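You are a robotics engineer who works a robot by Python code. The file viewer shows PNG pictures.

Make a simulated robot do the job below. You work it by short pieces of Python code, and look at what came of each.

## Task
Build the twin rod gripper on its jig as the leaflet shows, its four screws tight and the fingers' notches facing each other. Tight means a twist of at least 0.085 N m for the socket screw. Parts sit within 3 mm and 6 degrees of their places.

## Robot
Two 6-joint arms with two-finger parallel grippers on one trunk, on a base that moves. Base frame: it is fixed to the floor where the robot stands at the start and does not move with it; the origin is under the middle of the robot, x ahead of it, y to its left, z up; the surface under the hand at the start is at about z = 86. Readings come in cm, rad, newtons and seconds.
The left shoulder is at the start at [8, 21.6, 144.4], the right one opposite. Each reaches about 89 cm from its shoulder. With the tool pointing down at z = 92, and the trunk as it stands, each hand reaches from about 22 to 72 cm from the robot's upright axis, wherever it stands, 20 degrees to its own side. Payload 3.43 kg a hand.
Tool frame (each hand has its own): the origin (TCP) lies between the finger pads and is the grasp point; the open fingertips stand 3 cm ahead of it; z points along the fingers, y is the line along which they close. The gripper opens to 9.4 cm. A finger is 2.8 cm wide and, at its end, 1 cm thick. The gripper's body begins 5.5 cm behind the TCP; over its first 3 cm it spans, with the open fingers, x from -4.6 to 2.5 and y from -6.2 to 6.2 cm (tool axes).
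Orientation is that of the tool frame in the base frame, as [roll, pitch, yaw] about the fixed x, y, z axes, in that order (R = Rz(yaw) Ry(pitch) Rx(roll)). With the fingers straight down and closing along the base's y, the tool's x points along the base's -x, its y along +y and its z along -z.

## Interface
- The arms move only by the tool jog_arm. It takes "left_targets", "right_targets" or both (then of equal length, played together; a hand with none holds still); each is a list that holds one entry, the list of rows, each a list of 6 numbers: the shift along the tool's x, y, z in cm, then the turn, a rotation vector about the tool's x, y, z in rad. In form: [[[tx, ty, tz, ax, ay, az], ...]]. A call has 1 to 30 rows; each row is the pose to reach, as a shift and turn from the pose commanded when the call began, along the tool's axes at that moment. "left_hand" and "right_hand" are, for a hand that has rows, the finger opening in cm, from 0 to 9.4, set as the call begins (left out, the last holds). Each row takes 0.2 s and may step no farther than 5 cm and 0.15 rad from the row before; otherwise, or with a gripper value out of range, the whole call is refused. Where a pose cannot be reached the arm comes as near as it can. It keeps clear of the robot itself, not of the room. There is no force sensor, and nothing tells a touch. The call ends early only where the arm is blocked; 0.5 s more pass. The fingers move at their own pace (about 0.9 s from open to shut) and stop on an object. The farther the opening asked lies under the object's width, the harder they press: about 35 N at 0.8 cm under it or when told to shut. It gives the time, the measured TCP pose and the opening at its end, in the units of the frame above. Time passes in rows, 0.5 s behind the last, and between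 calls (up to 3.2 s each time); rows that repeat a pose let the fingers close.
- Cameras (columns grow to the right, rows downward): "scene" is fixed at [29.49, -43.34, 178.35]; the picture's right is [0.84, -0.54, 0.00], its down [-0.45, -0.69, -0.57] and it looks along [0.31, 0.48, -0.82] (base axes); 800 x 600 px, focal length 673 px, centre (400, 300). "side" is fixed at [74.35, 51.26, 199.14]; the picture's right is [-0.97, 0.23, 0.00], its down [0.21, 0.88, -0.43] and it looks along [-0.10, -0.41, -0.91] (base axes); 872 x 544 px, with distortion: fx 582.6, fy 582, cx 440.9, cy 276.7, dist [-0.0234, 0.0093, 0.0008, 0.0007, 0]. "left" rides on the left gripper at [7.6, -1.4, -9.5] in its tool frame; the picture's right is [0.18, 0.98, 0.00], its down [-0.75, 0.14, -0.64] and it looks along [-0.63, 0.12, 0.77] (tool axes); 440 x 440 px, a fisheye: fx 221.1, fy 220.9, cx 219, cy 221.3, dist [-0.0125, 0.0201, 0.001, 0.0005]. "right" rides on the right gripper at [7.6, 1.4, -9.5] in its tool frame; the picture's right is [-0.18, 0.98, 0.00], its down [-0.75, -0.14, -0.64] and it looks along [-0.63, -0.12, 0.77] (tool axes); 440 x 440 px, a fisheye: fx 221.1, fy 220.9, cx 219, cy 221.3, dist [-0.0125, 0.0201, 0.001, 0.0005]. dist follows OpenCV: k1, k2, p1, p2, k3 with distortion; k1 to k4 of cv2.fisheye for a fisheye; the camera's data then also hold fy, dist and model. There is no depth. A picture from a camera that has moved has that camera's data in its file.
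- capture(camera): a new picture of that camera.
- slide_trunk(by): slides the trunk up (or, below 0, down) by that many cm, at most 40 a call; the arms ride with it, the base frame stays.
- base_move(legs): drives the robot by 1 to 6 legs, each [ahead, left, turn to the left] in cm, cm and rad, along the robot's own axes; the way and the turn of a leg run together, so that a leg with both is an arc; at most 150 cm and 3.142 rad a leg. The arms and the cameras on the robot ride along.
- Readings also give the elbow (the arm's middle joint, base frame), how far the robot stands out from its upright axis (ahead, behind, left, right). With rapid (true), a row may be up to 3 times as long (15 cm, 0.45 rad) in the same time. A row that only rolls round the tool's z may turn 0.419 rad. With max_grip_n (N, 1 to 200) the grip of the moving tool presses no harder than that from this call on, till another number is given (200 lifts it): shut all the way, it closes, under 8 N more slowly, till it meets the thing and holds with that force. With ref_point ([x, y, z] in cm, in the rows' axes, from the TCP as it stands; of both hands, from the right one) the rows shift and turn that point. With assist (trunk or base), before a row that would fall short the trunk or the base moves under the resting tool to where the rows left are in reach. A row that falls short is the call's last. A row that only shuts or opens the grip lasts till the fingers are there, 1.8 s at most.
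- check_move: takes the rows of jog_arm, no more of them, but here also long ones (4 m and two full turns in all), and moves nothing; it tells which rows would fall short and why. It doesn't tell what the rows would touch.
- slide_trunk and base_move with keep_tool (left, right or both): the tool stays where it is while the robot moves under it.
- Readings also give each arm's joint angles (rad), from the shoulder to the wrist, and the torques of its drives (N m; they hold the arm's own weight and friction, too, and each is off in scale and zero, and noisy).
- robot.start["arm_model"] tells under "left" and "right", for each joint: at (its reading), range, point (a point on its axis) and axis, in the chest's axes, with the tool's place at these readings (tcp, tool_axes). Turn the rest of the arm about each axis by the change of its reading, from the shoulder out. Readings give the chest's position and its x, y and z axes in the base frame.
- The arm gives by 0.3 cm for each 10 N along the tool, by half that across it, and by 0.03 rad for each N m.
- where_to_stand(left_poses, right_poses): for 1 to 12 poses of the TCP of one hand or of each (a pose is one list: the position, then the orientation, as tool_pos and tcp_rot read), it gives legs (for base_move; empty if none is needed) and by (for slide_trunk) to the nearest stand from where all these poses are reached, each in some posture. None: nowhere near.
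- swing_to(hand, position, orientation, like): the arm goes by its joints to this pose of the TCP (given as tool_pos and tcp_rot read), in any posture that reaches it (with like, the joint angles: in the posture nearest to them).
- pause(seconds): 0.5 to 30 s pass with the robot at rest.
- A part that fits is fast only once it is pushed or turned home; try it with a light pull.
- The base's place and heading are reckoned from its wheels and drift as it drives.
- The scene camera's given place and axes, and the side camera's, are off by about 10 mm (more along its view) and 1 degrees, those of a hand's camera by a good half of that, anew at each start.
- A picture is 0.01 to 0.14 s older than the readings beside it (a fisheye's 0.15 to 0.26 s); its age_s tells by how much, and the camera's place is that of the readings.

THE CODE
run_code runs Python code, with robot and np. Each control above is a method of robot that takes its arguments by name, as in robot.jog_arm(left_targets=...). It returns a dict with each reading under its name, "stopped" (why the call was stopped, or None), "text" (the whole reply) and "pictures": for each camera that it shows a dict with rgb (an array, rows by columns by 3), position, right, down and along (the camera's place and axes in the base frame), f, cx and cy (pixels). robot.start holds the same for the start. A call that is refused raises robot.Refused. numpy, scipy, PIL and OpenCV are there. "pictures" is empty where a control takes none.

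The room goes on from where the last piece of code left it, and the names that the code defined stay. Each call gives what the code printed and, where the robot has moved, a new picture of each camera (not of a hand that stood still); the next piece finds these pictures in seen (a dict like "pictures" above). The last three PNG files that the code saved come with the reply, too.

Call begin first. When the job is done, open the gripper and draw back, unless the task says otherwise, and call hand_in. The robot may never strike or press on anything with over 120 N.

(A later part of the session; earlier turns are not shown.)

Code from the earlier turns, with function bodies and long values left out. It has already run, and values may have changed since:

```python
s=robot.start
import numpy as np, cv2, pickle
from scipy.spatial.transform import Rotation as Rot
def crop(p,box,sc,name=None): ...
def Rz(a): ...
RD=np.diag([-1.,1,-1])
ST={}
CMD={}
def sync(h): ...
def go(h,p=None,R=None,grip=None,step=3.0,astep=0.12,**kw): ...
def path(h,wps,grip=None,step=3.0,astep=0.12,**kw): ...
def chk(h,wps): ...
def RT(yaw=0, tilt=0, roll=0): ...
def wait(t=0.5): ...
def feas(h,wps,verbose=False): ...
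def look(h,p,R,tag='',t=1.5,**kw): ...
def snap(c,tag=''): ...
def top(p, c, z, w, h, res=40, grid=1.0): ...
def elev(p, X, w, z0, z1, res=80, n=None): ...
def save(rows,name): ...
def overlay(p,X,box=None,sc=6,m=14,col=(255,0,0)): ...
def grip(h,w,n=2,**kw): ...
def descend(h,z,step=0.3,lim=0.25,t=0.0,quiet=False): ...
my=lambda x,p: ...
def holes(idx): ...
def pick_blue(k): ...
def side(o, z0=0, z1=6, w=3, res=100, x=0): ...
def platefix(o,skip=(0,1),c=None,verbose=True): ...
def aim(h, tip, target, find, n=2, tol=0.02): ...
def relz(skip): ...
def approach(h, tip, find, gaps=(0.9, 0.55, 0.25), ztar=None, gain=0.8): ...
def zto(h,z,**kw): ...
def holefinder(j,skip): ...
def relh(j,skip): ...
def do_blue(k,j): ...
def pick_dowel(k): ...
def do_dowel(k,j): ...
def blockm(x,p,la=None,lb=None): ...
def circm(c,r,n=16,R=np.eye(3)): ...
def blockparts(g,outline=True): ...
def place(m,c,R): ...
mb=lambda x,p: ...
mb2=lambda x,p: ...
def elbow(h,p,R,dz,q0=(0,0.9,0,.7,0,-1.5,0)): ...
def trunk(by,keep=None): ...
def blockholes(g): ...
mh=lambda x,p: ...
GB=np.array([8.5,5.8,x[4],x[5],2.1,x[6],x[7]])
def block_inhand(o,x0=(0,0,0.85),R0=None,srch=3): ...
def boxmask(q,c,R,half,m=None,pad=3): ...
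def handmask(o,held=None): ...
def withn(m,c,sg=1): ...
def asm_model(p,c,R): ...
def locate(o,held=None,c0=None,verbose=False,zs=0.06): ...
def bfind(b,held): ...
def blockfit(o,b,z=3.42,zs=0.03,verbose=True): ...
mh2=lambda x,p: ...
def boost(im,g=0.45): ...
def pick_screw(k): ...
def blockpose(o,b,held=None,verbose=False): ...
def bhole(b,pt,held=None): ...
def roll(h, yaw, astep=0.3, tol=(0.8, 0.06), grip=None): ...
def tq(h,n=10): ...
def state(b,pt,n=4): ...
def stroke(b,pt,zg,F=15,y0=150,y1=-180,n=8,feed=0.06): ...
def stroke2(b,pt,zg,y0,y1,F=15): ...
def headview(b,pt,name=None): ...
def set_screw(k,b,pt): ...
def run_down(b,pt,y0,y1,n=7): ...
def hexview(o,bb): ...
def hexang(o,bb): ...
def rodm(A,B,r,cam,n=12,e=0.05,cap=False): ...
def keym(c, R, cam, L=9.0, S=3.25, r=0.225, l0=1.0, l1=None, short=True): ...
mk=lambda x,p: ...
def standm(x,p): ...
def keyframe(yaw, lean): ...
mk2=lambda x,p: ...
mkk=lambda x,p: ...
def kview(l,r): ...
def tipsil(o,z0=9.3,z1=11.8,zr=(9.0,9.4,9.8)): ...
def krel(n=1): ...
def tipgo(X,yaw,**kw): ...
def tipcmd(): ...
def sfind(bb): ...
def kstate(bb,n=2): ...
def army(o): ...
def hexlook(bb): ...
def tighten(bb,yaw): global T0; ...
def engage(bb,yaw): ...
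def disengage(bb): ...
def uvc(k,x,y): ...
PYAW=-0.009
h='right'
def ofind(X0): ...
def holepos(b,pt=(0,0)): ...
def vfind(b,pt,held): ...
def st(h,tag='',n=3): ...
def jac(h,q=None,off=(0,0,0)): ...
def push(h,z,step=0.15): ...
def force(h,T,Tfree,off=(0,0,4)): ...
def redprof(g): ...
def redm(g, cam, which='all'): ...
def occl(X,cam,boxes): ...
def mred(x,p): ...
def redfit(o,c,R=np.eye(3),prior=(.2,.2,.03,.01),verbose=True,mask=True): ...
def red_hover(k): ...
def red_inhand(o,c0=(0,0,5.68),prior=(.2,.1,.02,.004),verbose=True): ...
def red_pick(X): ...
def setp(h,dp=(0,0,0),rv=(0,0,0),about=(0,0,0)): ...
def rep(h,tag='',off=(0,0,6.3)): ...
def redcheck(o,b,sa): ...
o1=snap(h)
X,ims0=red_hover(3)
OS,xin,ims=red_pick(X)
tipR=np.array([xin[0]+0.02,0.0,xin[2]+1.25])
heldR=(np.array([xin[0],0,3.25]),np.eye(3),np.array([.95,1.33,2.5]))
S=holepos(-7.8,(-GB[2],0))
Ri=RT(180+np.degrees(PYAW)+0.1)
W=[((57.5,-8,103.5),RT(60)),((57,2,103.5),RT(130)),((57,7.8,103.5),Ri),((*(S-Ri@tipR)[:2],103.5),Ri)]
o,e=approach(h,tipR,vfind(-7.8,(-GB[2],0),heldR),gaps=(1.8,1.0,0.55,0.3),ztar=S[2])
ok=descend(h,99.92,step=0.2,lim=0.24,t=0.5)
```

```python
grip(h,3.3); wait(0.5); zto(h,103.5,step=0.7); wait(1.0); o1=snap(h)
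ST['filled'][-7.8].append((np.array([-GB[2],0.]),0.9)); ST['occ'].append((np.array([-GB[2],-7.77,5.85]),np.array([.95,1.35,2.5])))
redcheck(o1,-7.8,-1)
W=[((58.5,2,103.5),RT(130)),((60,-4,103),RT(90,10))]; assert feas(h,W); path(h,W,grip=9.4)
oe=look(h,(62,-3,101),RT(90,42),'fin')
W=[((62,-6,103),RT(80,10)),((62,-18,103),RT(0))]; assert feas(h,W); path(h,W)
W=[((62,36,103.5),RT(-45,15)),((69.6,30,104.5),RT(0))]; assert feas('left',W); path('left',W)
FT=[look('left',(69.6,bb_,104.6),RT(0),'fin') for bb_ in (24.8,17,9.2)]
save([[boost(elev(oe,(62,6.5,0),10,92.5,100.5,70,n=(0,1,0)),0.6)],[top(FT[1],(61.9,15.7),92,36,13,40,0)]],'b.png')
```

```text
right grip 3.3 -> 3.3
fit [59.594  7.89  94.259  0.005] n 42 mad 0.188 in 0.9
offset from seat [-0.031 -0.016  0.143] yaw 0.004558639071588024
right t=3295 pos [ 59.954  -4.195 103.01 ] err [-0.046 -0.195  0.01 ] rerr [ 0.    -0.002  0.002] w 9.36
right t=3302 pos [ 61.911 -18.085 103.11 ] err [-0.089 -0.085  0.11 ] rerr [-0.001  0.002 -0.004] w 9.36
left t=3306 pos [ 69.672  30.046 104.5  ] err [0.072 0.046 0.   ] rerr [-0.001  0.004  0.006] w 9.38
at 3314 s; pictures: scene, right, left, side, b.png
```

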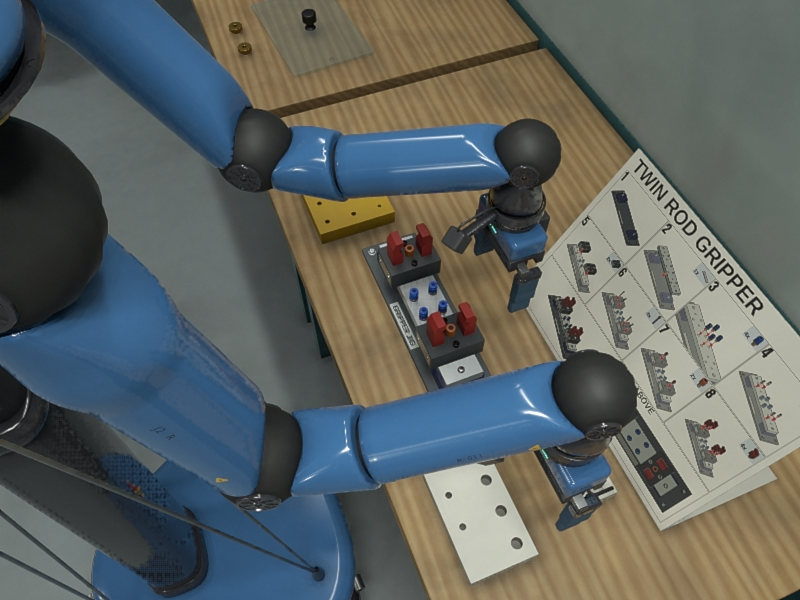

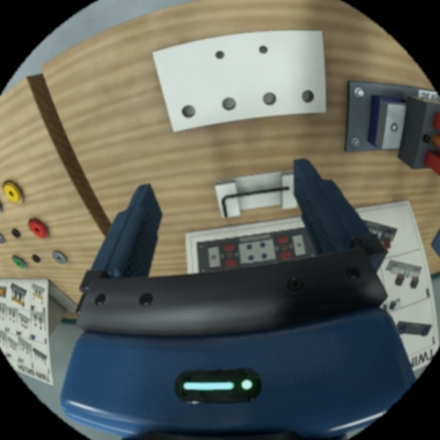

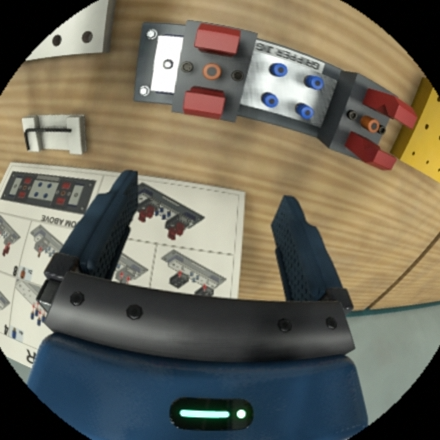

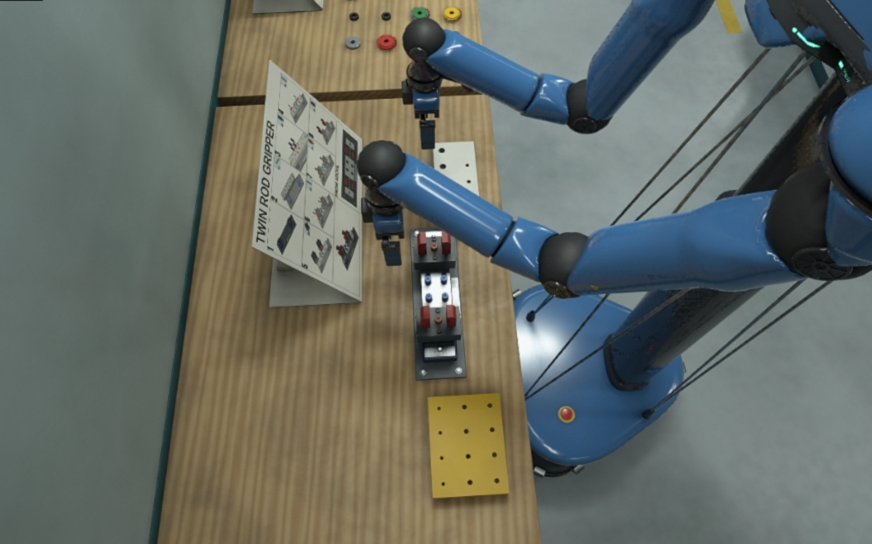

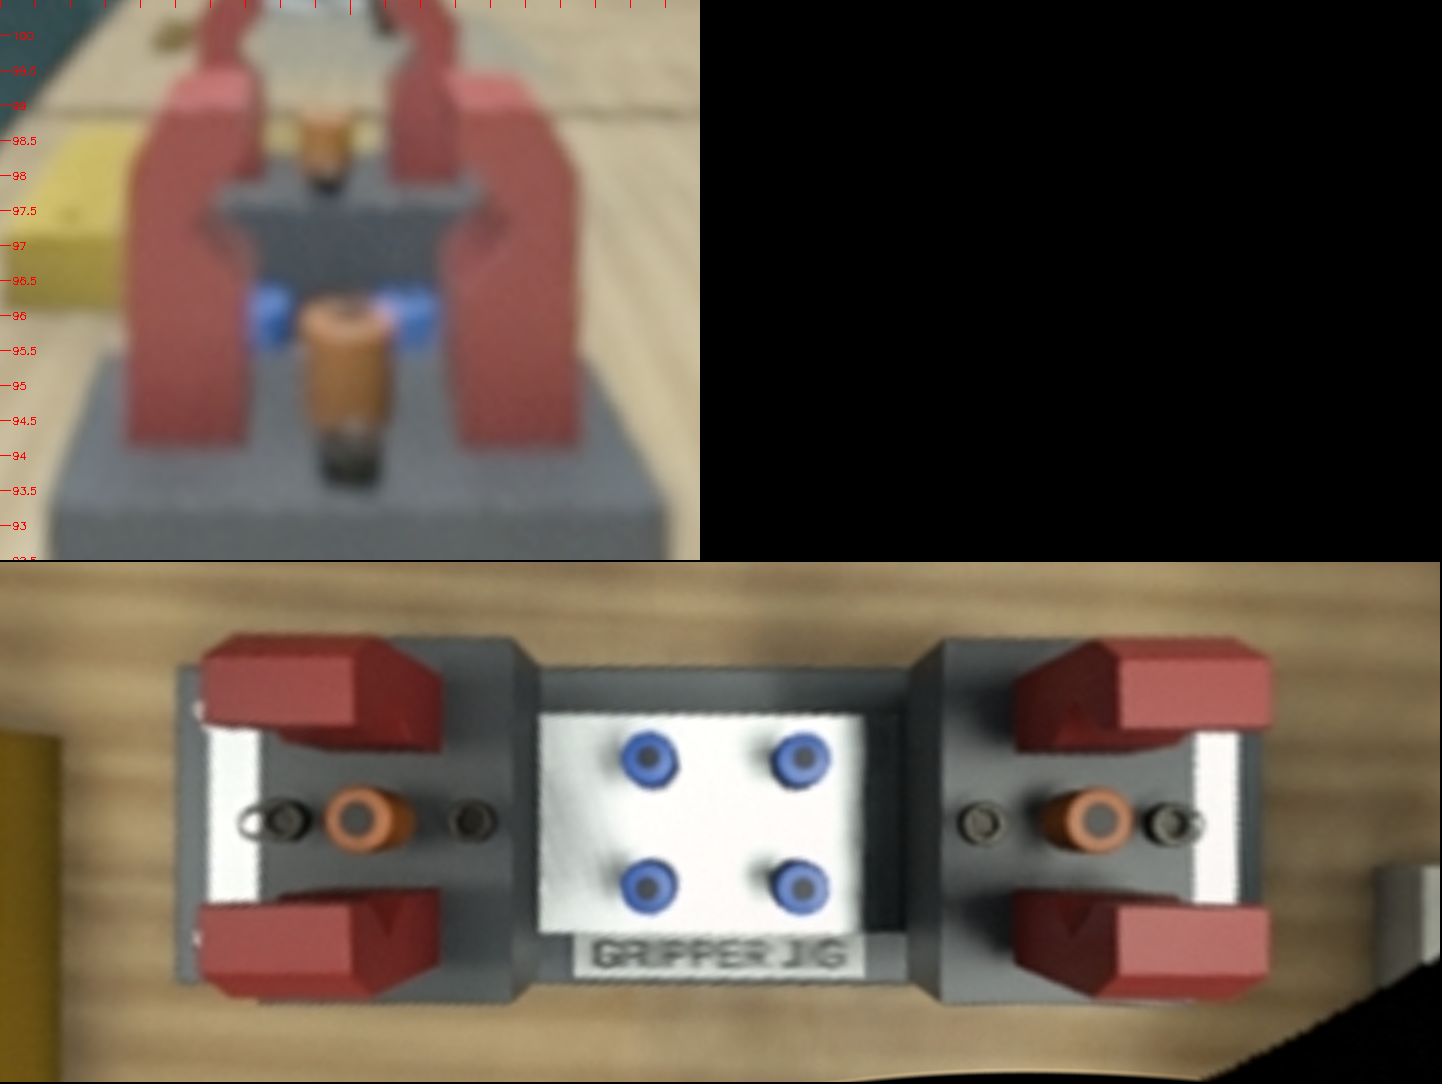

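```python
W=[((69,30,104.5),RT(0)),((60,34,104),RT(0,10)),((52,30,103),RT(0,25)),((52,15.7,102),RT(0,30)),((52,15.7,96.5),RT(0,42))]
print(feas('left',W,True)); r=chk('left',W)
```

```text
feas 0.0 [-0.998 -0.293  0.     1.88  -0.643 -1.211  1.11 ]
True
every row is in reach
at 3314 s; pictures: scene, side
```

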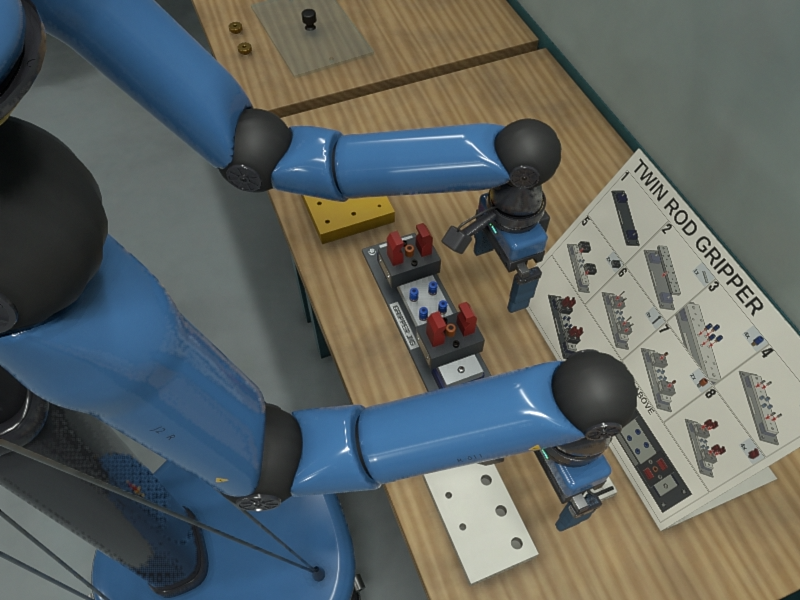

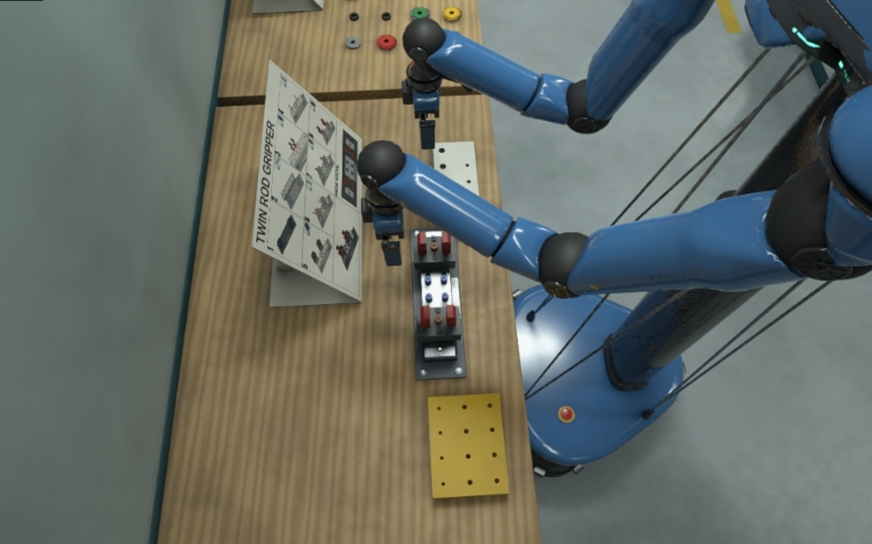

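```python
path('left',W); wait(1.2); of=snap('left')
o2=look('left',(52,15.7,99),RT(0,25),'fin')
save([[boost(elev(of,(60.3,15.7,0),34,86,101,45,n=(1,0,0)),0.65)],[boost(elev(of,(60.3,15.7,0),9,89,94,120,n=(1,0,0)),0.65),crop(o2,(150,90,290,210),5)]],'b.png')
```

```text
left t=3319 pos [51.918 15.852 96.43 ] err [-0.082  0.152 -0.07 ] rerr [-0.005 -0.002 -0.001] w 9.38
at 3322 s; pictures: scene, left, side, b.png
```

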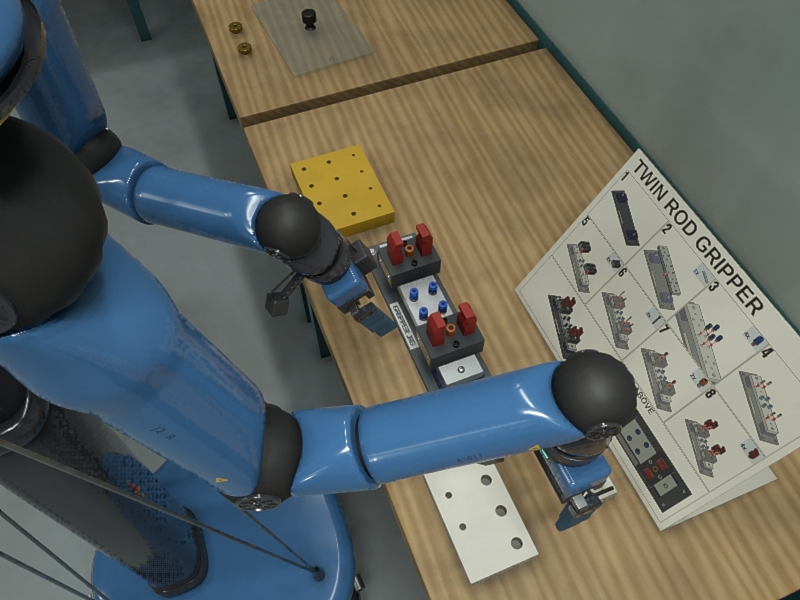

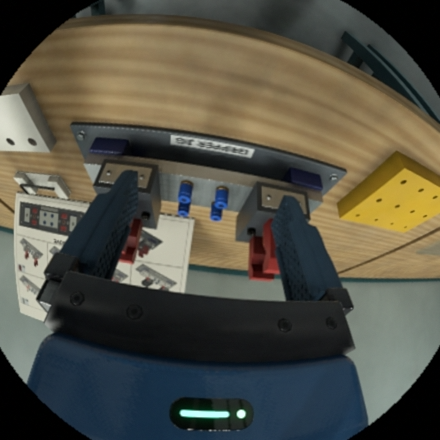

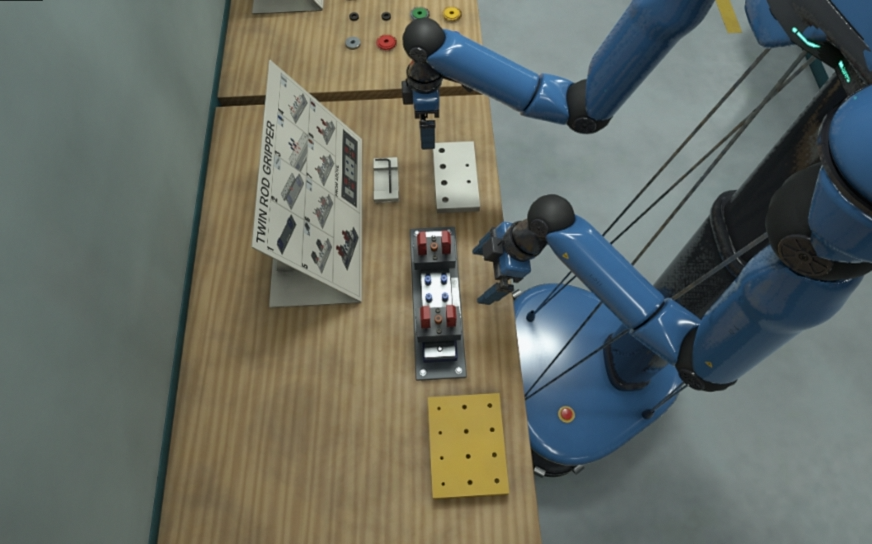

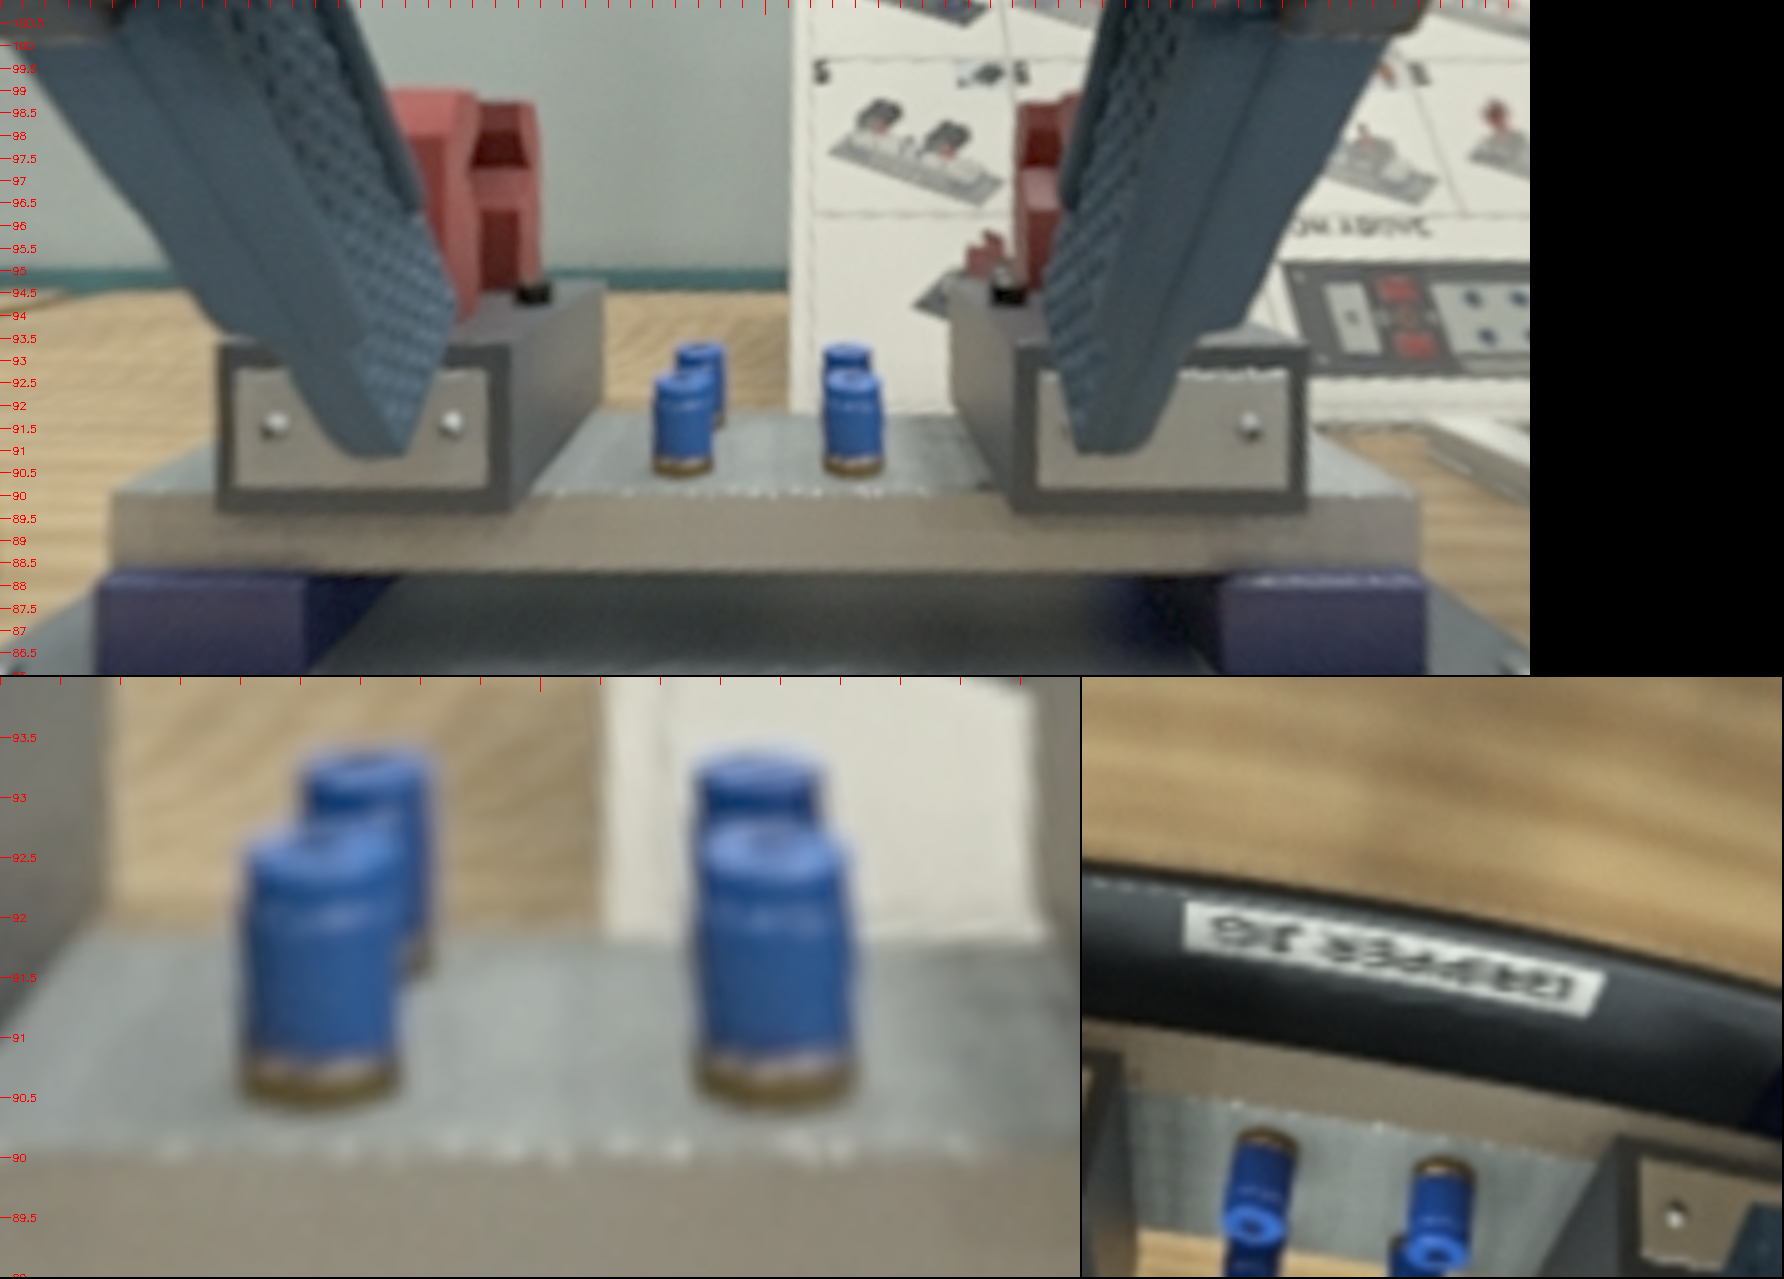

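```python
W=[((51,15.7,104),RT(0,30)),((48,38,108),RT(0,35))]; assert feas('left',W,True); path('left',W,grip=9.4)
W=[((50,-18,108),RT(0,35))]; assert feas('right',W,True); path('right',W,grip=9.4)
wait(2.0); s=snap('scene'); s2=snap('side')
save([[crop(s,(330,190,640,600),2),crop(s2,(350,130,500,400),3)]],'b.png')
```

```text
feas 0.0 [ 0.116 -0.685  0.     2.515  0.073 -1.224 -0.123]
left t=3325 pos [ 47.991  37.885 107.99 ] err [-0.009 -0.115 -0.01 ] rerr [-0.003  0.001  0.004] w 9.38
feas 0.0 [ 0.715 -0.476  0.     2.418  0.386 -1.464 -0.659]
CHECK None ["right hand out of reach, approached as far as the arm can: row 5 (row 5: the arm would meet the robot's body; short by 1.5 cm and 0.07 rad)"] dev 3.45 0.172
right t=3326 pos [ 53.229 -18.128 106.8  ] err [ 3.229 -0.128 -1.2  ] rerr [-0.003  0.172 -0.002] w 9.36
Traceback (most recent call last):
  File "code148", line 2, in <module>
    W=[((50,-18,108),RT(0,35))]; assert feas('right',W,True); path('right',W,grip=9.4)
                                                              ~~~~^^^^^^^^^^^^^^^^^^^^
RuntimeError: stopped
at 3326 s; pictures: scene, right, left, side
```

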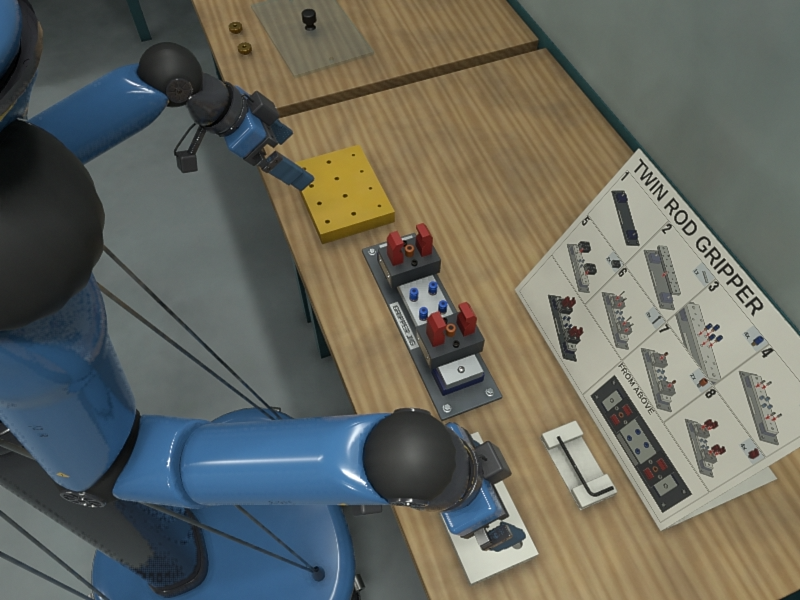

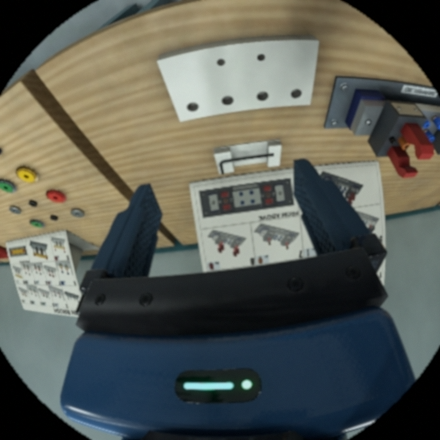

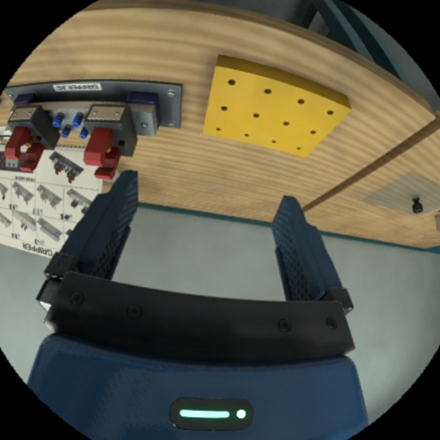

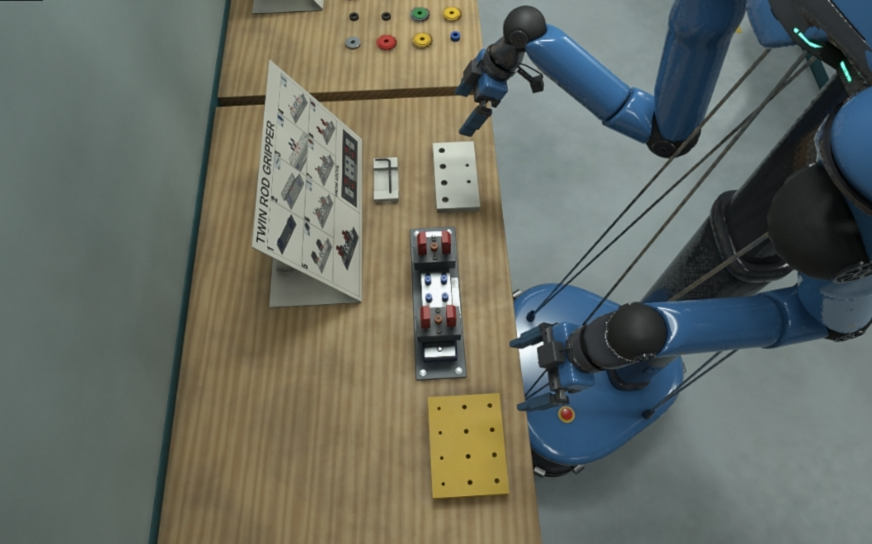

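```python
wait(1.0); sync('right'); W=[((56,-22,106.5),RT(0,22))]; assert feas('right',W,True); chk('right',W); path('right',W,grip=9.4)
wait(2.0); s=snap('scene'); s2=snap('side'); print(ST['r']['text'])
save([[crop(s,(330,190,640,600),2),crop(s2,(350,130,500,400),3)]],'b.png')
```

```text
feas 0.0 [ 0.588 -0.154  0.     2.201  0.21  -1.719 -0.519]
every row is in reach
right t=3329 pos [ 56.095 -21.983 106.23 ] err [ 0.095  0.017 -0.27 ] rerr [ 0.001 -0.005 -0.002] w 9.36
time_s: 3330.9
left_tool_pos: [53.88, 29.15, 107.93]
left_tcp_rot: [-3.14, 0.61, 2.974]
left_grip_width: 9.38
left_joint angles: [0.108, -0.686, 0.0, 2.515, 0.066, -1.223, -0.11]
left_joint torques: [-1.43, -3.5, -3.21, 10.68, 0.03, 0.72, 0.24]
left_elbow: [10.38, 33.18, 120.16]
right_tool_pos: [51.44, -31.26, 106.27]
right_tcp_rot: [3.14, 0.389, 2.966]
right_grip_width: 9.36
right_joint angles: [0.588, -0.154, 0.0, 2.196, 0.215, -1.71, -0.518]
right_joint torques: [-0.66, 5.79, 0.14, 6.55, 0.45, 0.22, 0.01]
right_elbow: [21.74, -9.3, 114.08]
trunk travel left (down, up): [-83.9, 0.1]
robot x, y, heading: [18.67, 11.83, -0.168]
stands out: [41.6, 37.0, 37.1, 43.4]
chest position: [19.1, 11.94, 150.56]
chest axes: [[0.9857, -0.1688, -0.0001], [0.1688, 0.9857, 0.0001], [0.0001, -0.0001, 1.0]]
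at 3331 s; pictures: scene, right, side, b.png
```

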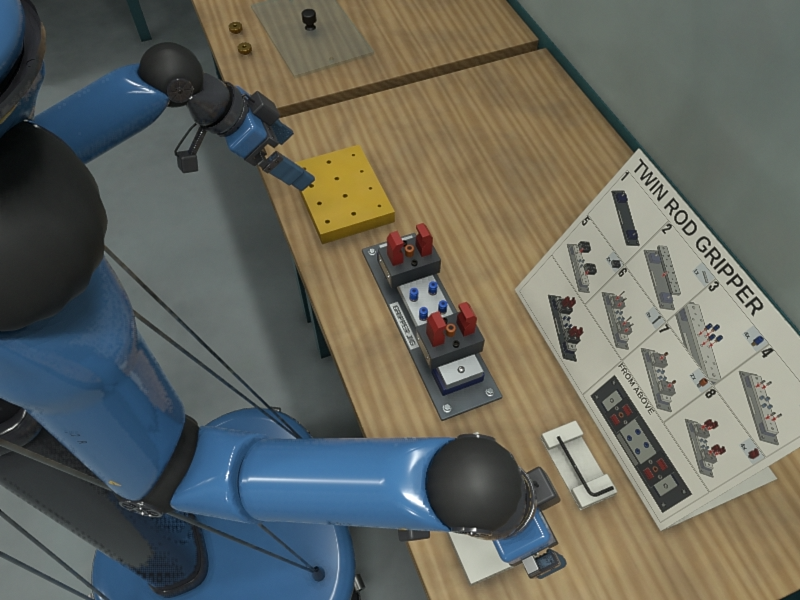

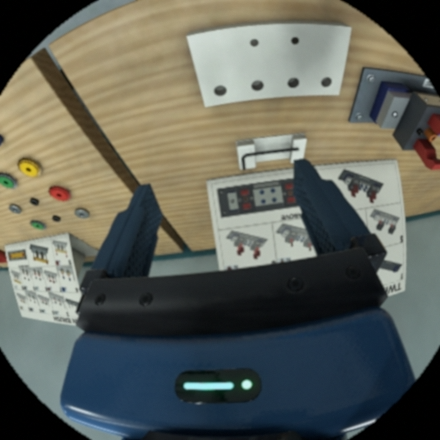

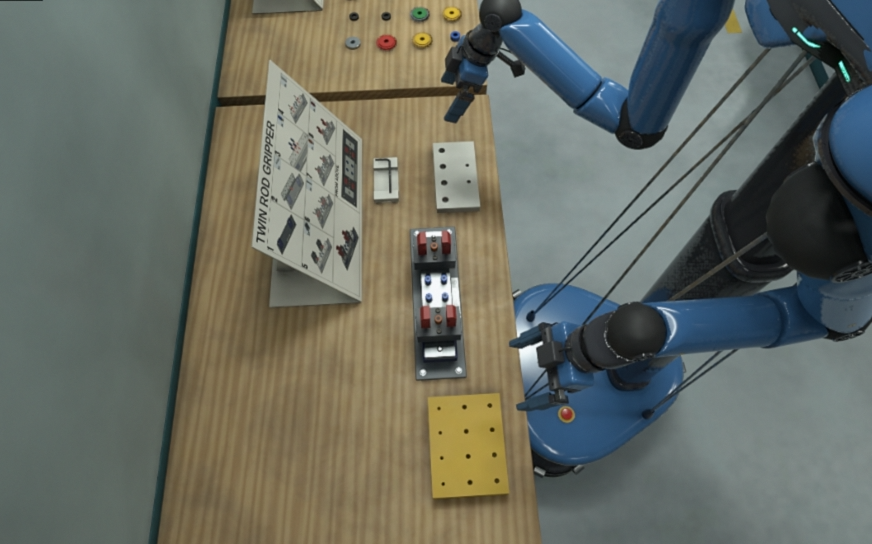

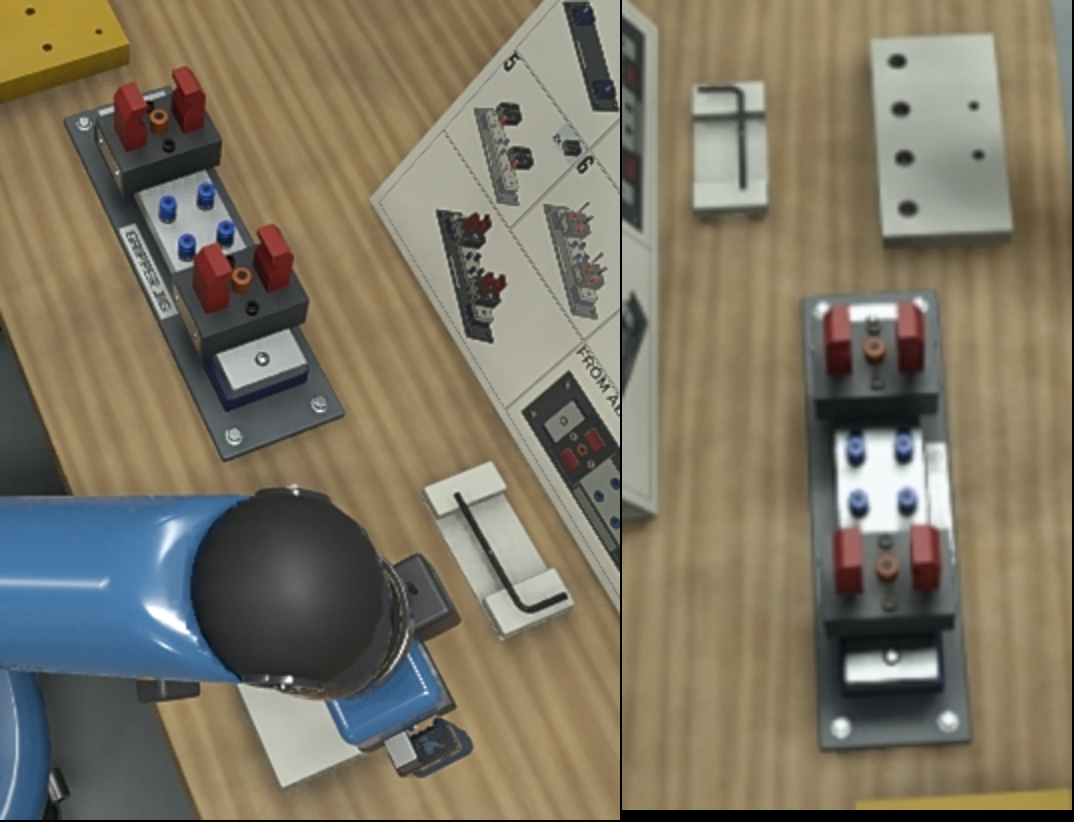

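Request:
hand_in()

```text
Handed in.
```

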